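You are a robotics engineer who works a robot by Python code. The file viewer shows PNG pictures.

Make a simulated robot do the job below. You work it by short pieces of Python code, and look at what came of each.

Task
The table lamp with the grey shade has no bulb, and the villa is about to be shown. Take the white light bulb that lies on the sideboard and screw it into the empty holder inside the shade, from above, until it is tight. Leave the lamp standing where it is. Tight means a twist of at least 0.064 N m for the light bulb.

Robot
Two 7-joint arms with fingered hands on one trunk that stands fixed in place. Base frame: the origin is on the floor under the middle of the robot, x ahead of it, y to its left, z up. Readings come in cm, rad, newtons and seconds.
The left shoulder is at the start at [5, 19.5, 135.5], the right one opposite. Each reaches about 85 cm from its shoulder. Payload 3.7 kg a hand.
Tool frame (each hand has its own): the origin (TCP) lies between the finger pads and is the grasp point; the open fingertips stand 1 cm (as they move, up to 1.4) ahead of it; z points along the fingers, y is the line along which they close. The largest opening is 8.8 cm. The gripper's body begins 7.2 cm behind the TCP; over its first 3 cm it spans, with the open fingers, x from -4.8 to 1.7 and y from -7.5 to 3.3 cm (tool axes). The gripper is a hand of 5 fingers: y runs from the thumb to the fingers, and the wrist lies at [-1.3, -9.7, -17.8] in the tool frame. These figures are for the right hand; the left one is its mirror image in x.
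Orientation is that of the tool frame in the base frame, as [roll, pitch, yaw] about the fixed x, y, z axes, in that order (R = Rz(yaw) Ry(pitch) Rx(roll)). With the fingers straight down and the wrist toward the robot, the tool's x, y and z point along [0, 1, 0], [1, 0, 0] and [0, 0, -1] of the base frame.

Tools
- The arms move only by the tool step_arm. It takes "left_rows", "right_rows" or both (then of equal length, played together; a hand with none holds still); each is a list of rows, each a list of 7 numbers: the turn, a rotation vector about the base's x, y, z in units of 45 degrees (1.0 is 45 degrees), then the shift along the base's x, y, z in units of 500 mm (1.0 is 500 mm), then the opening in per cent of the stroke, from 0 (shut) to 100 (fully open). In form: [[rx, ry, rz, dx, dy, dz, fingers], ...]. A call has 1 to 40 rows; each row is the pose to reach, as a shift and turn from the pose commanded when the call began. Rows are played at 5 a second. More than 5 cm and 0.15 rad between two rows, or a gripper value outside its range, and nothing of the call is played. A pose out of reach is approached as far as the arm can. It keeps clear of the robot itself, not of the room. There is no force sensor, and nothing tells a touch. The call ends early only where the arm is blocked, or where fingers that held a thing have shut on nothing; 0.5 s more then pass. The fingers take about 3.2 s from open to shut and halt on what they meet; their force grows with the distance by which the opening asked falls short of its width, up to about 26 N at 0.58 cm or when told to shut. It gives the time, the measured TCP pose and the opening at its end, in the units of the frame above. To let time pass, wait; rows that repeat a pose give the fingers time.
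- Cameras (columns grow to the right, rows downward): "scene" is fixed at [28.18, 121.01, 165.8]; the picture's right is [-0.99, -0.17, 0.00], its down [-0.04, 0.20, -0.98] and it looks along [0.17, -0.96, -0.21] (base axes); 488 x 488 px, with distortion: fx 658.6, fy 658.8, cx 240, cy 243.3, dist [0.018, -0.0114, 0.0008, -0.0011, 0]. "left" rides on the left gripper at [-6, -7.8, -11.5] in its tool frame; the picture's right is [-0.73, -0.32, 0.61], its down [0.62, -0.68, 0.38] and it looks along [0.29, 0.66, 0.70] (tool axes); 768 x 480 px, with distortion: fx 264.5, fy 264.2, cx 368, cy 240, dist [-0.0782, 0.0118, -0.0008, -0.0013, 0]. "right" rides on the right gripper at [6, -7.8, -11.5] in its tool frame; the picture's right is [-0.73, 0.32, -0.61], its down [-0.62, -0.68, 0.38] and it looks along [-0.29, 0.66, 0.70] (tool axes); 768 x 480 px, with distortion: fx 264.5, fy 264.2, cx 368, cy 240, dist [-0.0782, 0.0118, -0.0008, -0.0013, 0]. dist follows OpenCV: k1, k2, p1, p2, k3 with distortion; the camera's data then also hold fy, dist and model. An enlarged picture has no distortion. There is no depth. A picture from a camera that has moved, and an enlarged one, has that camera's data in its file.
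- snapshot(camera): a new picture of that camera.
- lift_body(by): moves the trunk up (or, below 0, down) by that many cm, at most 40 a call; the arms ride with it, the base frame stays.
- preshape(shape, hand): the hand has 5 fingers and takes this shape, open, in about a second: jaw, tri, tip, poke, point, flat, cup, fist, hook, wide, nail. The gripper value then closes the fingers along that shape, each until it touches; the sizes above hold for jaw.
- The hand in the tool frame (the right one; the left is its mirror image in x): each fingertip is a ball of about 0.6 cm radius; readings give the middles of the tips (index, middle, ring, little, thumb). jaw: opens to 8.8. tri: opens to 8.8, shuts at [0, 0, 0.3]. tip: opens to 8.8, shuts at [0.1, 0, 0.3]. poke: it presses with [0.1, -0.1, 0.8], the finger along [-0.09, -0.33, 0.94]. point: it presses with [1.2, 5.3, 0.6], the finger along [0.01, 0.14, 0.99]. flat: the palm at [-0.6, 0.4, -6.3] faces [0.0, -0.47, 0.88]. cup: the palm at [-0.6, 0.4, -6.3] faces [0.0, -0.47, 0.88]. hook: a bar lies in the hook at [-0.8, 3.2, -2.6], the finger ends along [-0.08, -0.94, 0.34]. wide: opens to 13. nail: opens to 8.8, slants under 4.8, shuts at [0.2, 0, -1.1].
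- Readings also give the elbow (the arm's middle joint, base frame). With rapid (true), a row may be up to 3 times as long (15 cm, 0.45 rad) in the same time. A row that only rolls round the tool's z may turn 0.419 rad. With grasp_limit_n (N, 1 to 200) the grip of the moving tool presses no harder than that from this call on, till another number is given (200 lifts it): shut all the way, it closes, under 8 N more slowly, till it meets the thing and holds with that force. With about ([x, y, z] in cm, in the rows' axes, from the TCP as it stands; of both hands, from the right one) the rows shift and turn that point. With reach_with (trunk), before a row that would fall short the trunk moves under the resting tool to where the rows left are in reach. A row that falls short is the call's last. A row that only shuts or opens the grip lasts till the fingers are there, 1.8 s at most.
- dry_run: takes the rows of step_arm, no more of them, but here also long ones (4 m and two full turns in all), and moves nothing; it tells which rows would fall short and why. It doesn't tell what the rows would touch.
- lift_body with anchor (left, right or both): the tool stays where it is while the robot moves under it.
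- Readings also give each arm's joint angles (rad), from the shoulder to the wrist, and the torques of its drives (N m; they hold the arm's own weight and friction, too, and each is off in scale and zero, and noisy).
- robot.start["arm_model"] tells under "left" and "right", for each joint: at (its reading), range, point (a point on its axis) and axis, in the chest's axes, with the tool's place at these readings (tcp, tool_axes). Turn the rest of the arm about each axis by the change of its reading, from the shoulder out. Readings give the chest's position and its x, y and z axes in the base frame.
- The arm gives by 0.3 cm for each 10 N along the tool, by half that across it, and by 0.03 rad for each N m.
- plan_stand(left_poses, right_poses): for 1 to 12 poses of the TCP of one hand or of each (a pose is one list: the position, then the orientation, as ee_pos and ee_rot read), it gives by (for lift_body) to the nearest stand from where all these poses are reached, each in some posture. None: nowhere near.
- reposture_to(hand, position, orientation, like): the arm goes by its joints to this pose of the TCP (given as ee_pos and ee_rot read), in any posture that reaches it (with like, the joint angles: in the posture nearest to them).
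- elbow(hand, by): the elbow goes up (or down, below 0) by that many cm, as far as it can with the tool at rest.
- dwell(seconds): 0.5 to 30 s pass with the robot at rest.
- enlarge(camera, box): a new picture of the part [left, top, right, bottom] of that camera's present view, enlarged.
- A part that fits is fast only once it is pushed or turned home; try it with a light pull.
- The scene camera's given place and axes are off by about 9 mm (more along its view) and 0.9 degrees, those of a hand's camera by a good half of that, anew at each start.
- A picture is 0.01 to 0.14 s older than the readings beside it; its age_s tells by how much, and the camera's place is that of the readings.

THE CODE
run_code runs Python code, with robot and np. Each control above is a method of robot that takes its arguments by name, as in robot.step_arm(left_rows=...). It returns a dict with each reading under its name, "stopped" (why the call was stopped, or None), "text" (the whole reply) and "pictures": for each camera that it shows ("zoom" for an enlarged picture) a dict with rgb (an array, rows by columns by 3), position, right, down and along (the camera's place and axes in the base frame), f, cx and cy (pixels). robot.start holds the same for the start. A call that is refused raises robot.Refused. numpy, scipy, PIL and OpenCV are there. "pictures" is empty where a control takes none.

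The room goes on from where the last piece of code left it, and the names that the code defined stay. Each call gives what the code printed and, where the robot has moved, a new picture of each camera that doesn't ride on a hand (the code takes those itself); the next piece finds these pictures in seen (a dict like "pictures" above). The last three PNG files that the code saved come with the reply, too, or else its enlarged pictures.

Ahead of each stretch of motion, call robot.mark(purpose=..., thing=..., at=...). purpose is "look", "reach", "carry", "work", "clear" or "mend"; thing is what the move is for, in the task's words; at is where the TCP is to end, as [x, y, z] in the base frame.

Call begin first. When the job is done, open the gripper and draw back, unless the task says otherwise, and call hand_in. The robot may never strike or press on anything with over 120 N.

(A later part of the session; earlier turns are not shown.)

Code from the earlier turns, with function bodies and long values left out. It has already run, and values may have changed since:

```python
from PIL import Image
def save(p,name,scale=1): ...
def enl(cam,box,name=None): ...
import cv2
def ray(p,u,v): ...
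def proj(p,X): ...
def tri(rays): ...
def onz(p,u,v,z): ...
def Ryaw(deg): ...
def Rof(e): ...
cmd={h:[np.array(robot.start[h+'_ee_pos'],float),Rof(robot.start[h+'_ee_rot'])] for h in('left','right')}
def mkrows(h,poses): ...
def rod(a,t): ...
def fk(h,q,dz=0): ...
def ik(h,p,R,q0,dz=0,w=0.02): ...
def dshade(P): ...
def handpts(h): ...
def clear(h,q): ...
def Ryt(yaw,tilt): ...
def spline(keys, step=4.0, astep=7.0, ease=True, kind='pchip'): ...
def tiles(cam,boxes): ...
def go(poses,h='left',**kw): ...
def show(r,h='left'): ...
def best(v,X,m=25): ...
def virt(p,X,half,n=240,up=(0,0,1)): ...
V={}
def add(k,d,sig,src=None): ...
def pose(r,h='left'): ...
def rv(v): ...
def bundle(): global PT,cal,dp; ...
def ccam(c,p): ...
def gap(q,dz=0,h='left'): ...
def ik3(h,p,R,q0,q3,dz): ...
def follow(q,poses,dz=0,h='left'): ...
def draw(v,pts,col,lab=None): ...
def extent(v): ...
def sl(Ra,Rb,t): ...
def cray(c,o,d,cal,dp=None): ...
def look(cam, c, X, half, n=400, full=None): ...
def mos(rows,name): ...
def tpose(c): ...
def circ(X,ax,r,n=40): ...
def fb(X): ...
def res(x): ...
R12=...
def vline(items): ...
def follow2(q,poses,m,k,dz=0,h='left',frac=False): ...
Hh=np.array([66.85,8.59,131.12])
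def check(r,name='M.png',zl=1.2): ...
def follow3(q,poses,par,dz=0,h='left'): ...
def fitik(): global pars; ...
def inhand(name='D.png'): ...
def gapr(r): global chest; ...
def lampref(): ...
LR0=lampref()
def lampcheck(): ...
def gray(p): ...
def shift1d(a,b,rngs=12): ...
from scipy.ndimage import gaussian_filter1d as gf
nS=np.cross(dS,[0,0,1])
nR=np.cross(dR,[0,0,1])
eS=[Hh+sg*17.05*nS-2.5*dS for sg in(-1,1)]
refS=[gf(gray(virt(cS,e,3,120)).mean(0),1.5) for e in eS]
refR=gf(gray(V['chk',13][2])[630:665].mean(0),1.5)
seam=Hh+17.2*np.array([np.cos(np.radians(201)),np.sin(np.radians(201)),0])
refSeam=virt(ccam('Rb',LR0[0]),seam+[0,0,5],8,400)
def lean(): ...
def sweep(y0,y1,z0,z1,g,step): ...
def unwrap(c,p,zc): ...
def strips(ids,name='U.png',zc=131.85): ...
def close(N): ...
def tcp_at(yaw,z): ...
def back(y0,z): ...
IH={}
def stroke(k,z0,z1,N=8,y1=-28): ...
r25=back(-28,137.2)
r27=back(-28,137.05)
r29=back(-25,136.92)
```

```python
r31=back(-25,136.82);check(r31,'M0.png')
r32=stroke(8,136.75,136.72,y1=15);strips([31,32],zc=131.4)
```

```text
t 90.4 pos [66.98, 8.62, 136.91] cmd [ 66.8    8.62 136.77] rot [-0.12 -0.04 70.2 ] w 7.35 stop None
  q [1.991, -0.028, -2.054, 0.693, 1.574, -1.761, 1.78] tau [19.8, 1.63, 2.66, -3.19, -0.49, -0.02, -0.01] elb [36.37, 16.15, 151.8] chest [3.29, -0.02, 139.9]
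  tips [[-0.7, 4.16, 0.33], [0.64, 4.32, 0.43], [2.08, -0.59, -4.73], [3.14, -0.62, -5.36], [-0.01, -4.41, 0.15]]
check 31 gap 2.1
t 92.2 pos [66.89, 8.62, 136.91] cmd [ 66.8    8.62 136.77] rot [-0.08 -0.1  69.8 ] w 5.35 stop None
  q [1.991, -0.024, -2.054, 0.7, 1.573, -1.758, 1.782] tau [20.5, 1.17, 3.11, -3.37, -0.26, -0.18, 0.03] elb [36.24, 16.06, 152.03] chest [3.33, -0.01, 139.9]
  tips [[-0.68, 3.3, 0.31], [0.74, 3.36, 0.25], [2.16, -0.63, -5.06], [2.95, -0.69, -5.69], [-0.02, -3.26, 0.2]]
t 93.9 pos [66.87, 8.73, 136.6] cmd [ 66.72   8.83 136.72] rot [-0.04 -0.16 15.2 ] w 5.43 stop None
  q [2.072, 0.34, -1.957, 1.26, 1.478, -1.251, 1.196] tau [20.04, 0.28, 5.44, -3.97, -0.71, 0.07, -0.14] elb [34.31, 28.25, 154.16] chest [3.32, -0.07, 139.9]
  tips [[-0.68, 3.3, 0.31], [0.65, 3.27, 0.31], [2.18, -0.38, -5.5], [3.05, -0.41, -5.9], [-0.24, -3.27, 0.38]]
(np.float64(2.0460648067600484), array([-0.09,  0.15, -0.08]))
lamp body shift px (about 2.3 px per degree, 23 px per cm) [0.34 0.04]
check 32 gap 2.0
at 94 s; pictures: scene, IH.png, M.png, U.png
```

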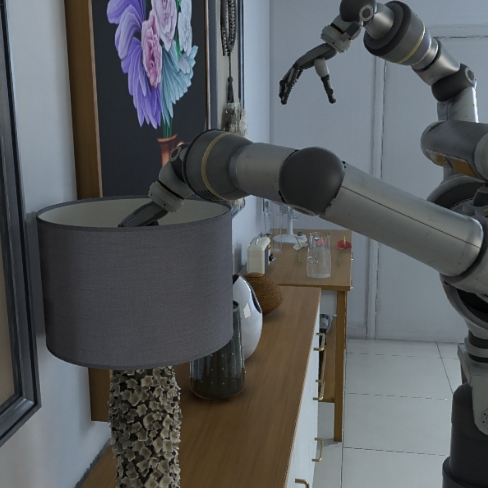

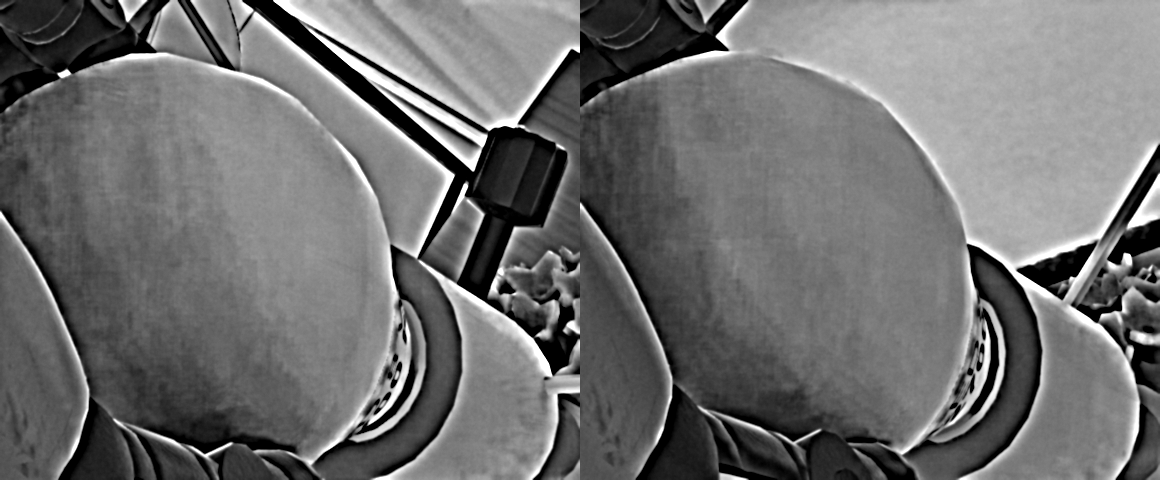

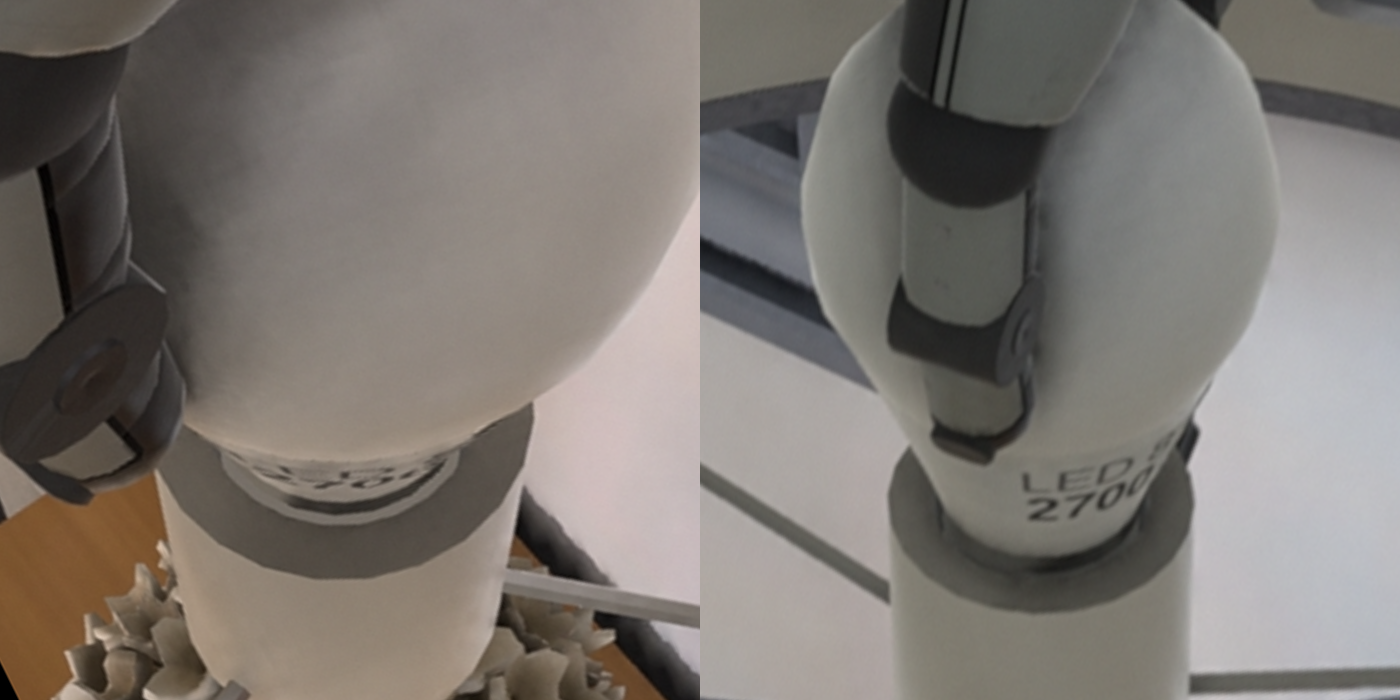

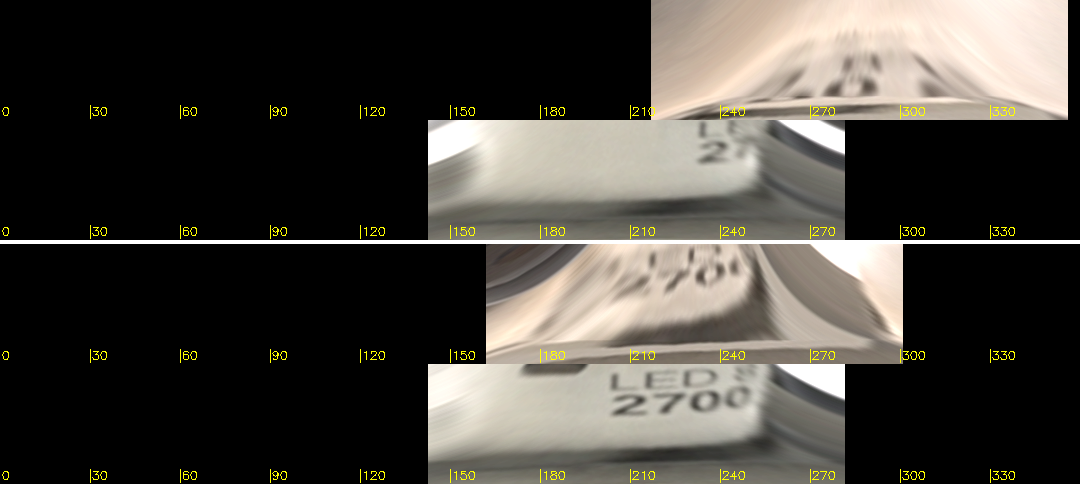

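```python
s_=robot.snapshot(camera='scene');print([k for k in s_]);print(s_['text'][:600])
def taus(n=40):
    T=[robot.snapshot(camera='scene').get('left_joint torques') for i in range(n)]
    return np.array(T,float)
if 'left_joint torques' in s_:
    T32=taus();print(T32.mean(0).round(3).tolist(),T32.std(0).round(3).tolist())
P,R,pts,ax=fk('left',r32['left_joint angles'])
J=np.vstack([np.cross(ax,P-pts).T/100,ax.T]);print(np.round(J.T,3).tolist())
```

```text
['stopped', 'text', 'taken', 'pictures']
taken
[[0.032, -0.0, 0.616, 0.0, -1.0, -0.0], [0.096, 0.527, 0.052, -0.474, -0.0, 0.88], [-0.038, -0.302, 0.295, -0.83, -0.333, -0.447], [-0.231, -0.228, -0.18, 0.329, 0.355, -0.875], [-0.13, -0.117, -0.08, -0.683, 0.73, 0.04], [0.105, -0.165, 0.045, -0.619, -0.549, -0.561], [0.017, -0.026, 0.008, -0.583, -0.158, 0.797]]
at 94 s; pictures: none, as the robot has not moved
```

```python
r33a=close(14)
r33=go([(tcp_at(y,136.72),Ryaw(y),0) for y in(13,10,7,4,1,-1)])
print(gapr(r33));lampcheck();check(r33);strips([32,33],zc=131.4)
mos([[refSeam,virt(ccam('Rb',enl('right',[60,40,316,200])),seam+[0,0,5],8,400)]],'seam.png')
```

```text
t 94.6 pos [66.9, 8.74, 136.55] cmd [ 66.72   8.83 136.72] rot [-0.04 -0.1  15.42] w 5.12 stop None
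  q [2.072, 0.339, -1.958, 1.26, 1.477, -1.253, 1.201] tau [21.24, 0.52, 5.48, -3.79, -0.9, 0.1, -0.26] elb [34.19, 27.96, 154.27] chest [3.33, -0.07, 139.9]
  tips [[-0.68, 3.18, 0.33], [0.69, 3.17, 0.33], [2.18, -0.38, -5.5], [3.05, -0.41, -5.9], [-0.09, -3.21, 0.45]]
t 96.3 pos [67.06, 8.81, 136.68] cmd [ 66.74   8.89 136.72] rot [ 0.06 -0.15 -0.73] w 4.9 stop None
  q [2.049, 0.415, -1.915, 1.292, 1.525, -1.124, 0.904] tau [22.76, -0.6, 7.98, -3.62, -0.43, 1.08, -0.16] elb [33.85, 30.25, 153.36] chest [3.23, 0.05, 139.92]
  tips [[-0.66, 3.06, 0.28], [0.82, 3.3, 0.35], [2.18, -0.38, -5.5], [3.05, -0.41, -5.9], [0.19, -3.26, 0.19]]
(np.float64(1.8467877035918885), array([ 0.16, -0.08,  0.12]))
lamp body shift px (about 2.3 px per degree, 23 px per cm) [ 32.11 -63.12]
check 33 gap 1.8
at 96 s; pictures: scene, M.png, U.png, seam.png
```

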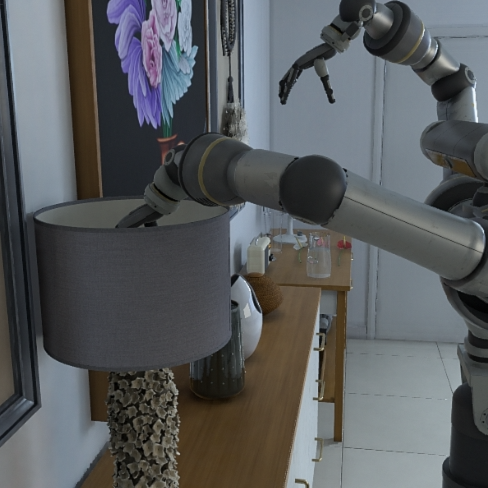

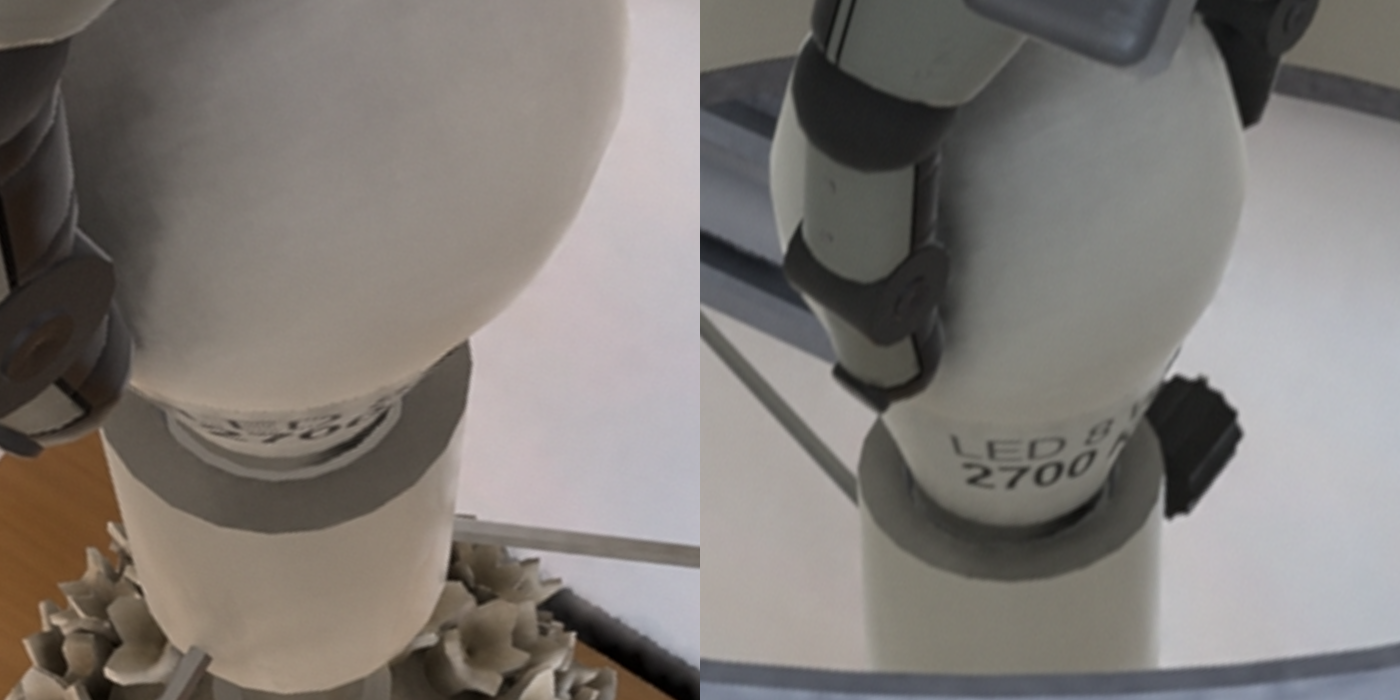

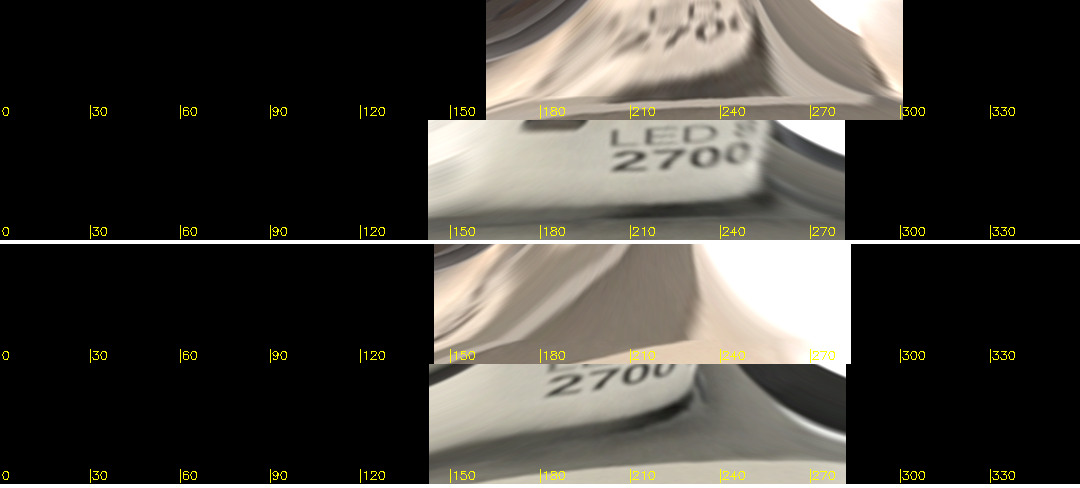

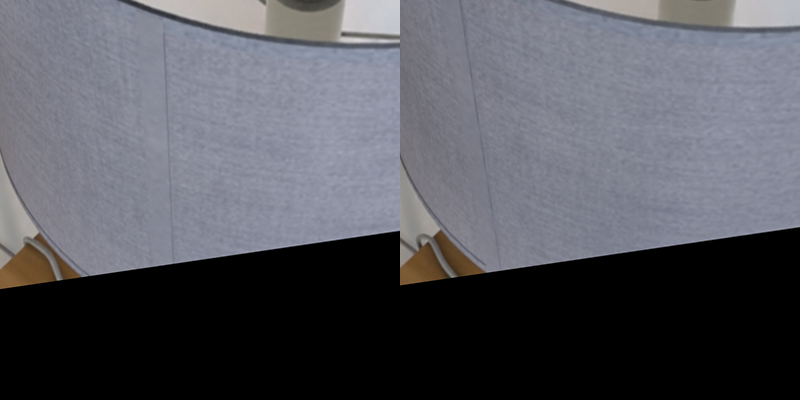

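```python
robot.mark(purpose='clear',thing='white light bulb',at=[41,18,159])
c=cmd['left'][0].copy()
keys=[[*c,-1,0,100],[c[0],c[1]+.3,142.5,-1,0,100],[62,10,151.5,0,0,100],[51,14,157,0,0,100],[41,18,159,0,0,100]]
ps=[(c,cmd['left'][1],100)]+spline(keys,step=3)
d=robot.dry_run(left_rows=mkrows('left',ps))['text'].split('\n')[0];print(d)
if 'every' in d:
    r34=go(ps)
    b=look('right','Rb',Hh+[0,0,3],4.5,700,full=R12)
    mos([[V['chk',33][2],b]],'M.png')
    L34=robot.snapshot(camera='left')['pictures']['left'];save(L34,'L34.png',1.5)
    R34=robot.snapshot(camera='right')['pictures']['right'];save(R34,'R34.png',1.5)
```

```text
every row is in reach
t 101.9 pos [41.23, 17.9, 159.04] cmd [ 41.  18. 159.] rot [-0.11 -0.09 -0.22] w 8.58 stop None
  q [2.632, 0.831, -1.709, 1.773, 1.871, -1.674, 0.937] tau [9.3, -4.6, 4.13, -3.48, -0.23, 0.2, 0.08] elb [17.9, 41.9, 161.05] chest [3.18, -0.04, 140.01]
  tips [[-0.78, 4.91, 0.28], [0.74, 4.98, 0.38], [2.01, -0.61, -4.55], [3.05, -0.71, -5.14], [0.02, -4.97, 0.09]]
at 102 s; pictures: scene, M.png, L34.png, R34.png
```

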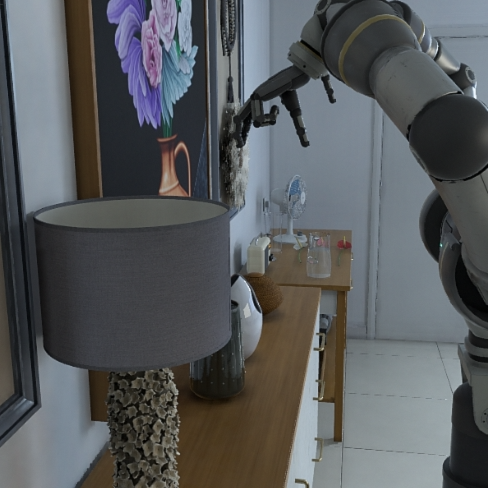

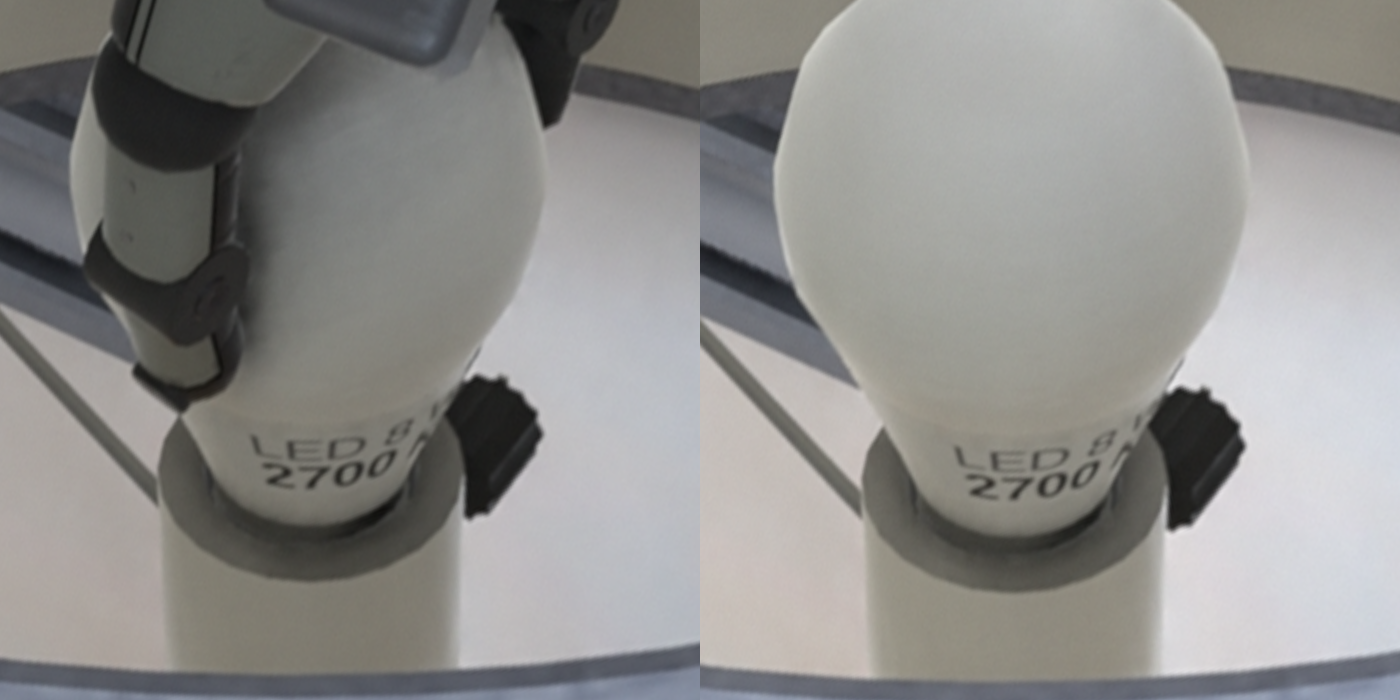

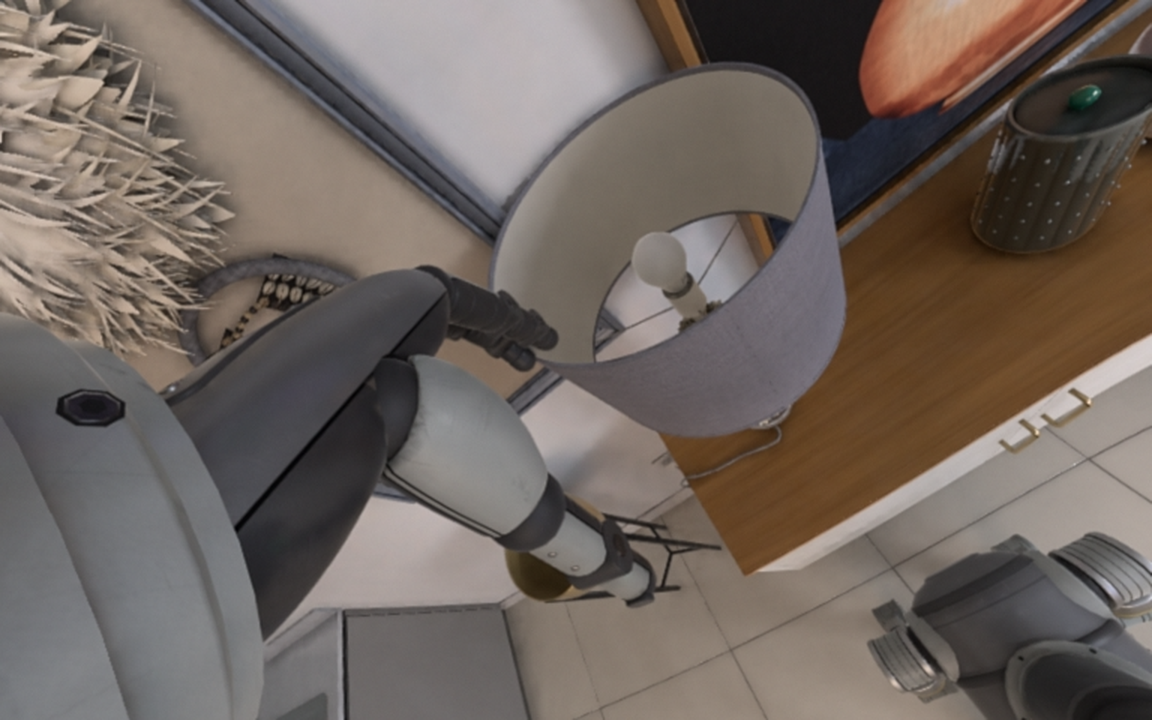

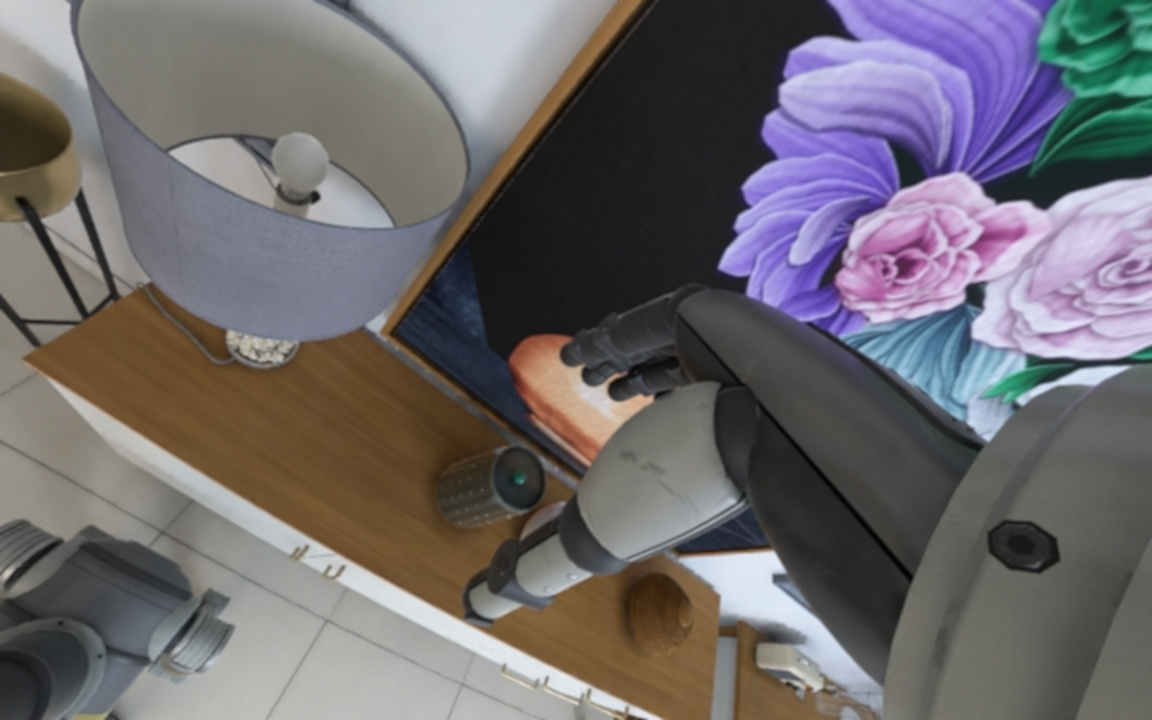

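```python
p=ccam('S',enl('scene',[20,170,250,400]))
s=[shift1d(r,gf(gray(virt(p,e,3,120)).mean(0),1.5),25)*.05 for r,e in zip(refS,eS)]
t=shift1d(refR,gf(gray(b)[620:655].mean(0),1.5),60)*9/700
dl=np.linalg.solve([nS[:2],nR[:2]],[np.mean(s),t]);print('shift',dl,np.linalg.norm(dl))
def cyl(p,C):
    A,Z=np.meshgrid(np.radians(np.arange(170,230,1/12)),np.linspace(145,133,160))
    X=np.stack([C[0]+17.2*np.cos(A),C[1]+17.2*np.sin(A),Z],-1)
    q=proj(p,X.reshape(-1,3)).reshape(*A.shape,2).astype(np.float32);im=cv2.remap(p['rgb'].astype(np.uint8),q[...,0],q[...,1],cv2.INTER_LINEAR)
    g=im.mean((0,2));print('seam at',170+np.argmin((gf(g,1)-gf(g,8))[30:-30])/12+2.5);return im
Image.fromarray(np.vstack([cyl(ccam('Rb',LR0[0]),Hh),cyl(ccam('Rb',enl('right',[60,40,316,200])),Hh[:2]+dl)])).save('seam.png')
```

```text
shift [-0.05  0.49] 0.4930958204342136
seam at 196.66666666666666
seam at 184.33333333333334
at 102 s; pictures: seam.png
```

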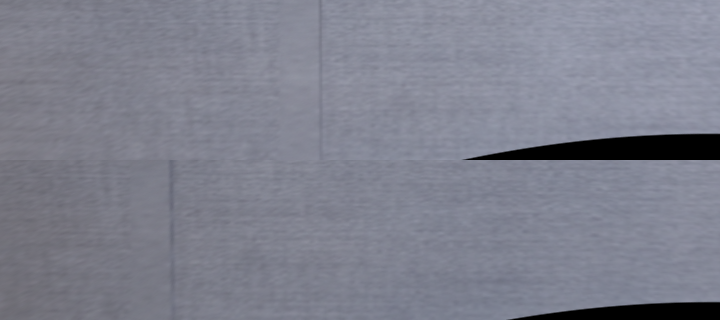

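Request:
hand_in()

```text
Handed in.
```

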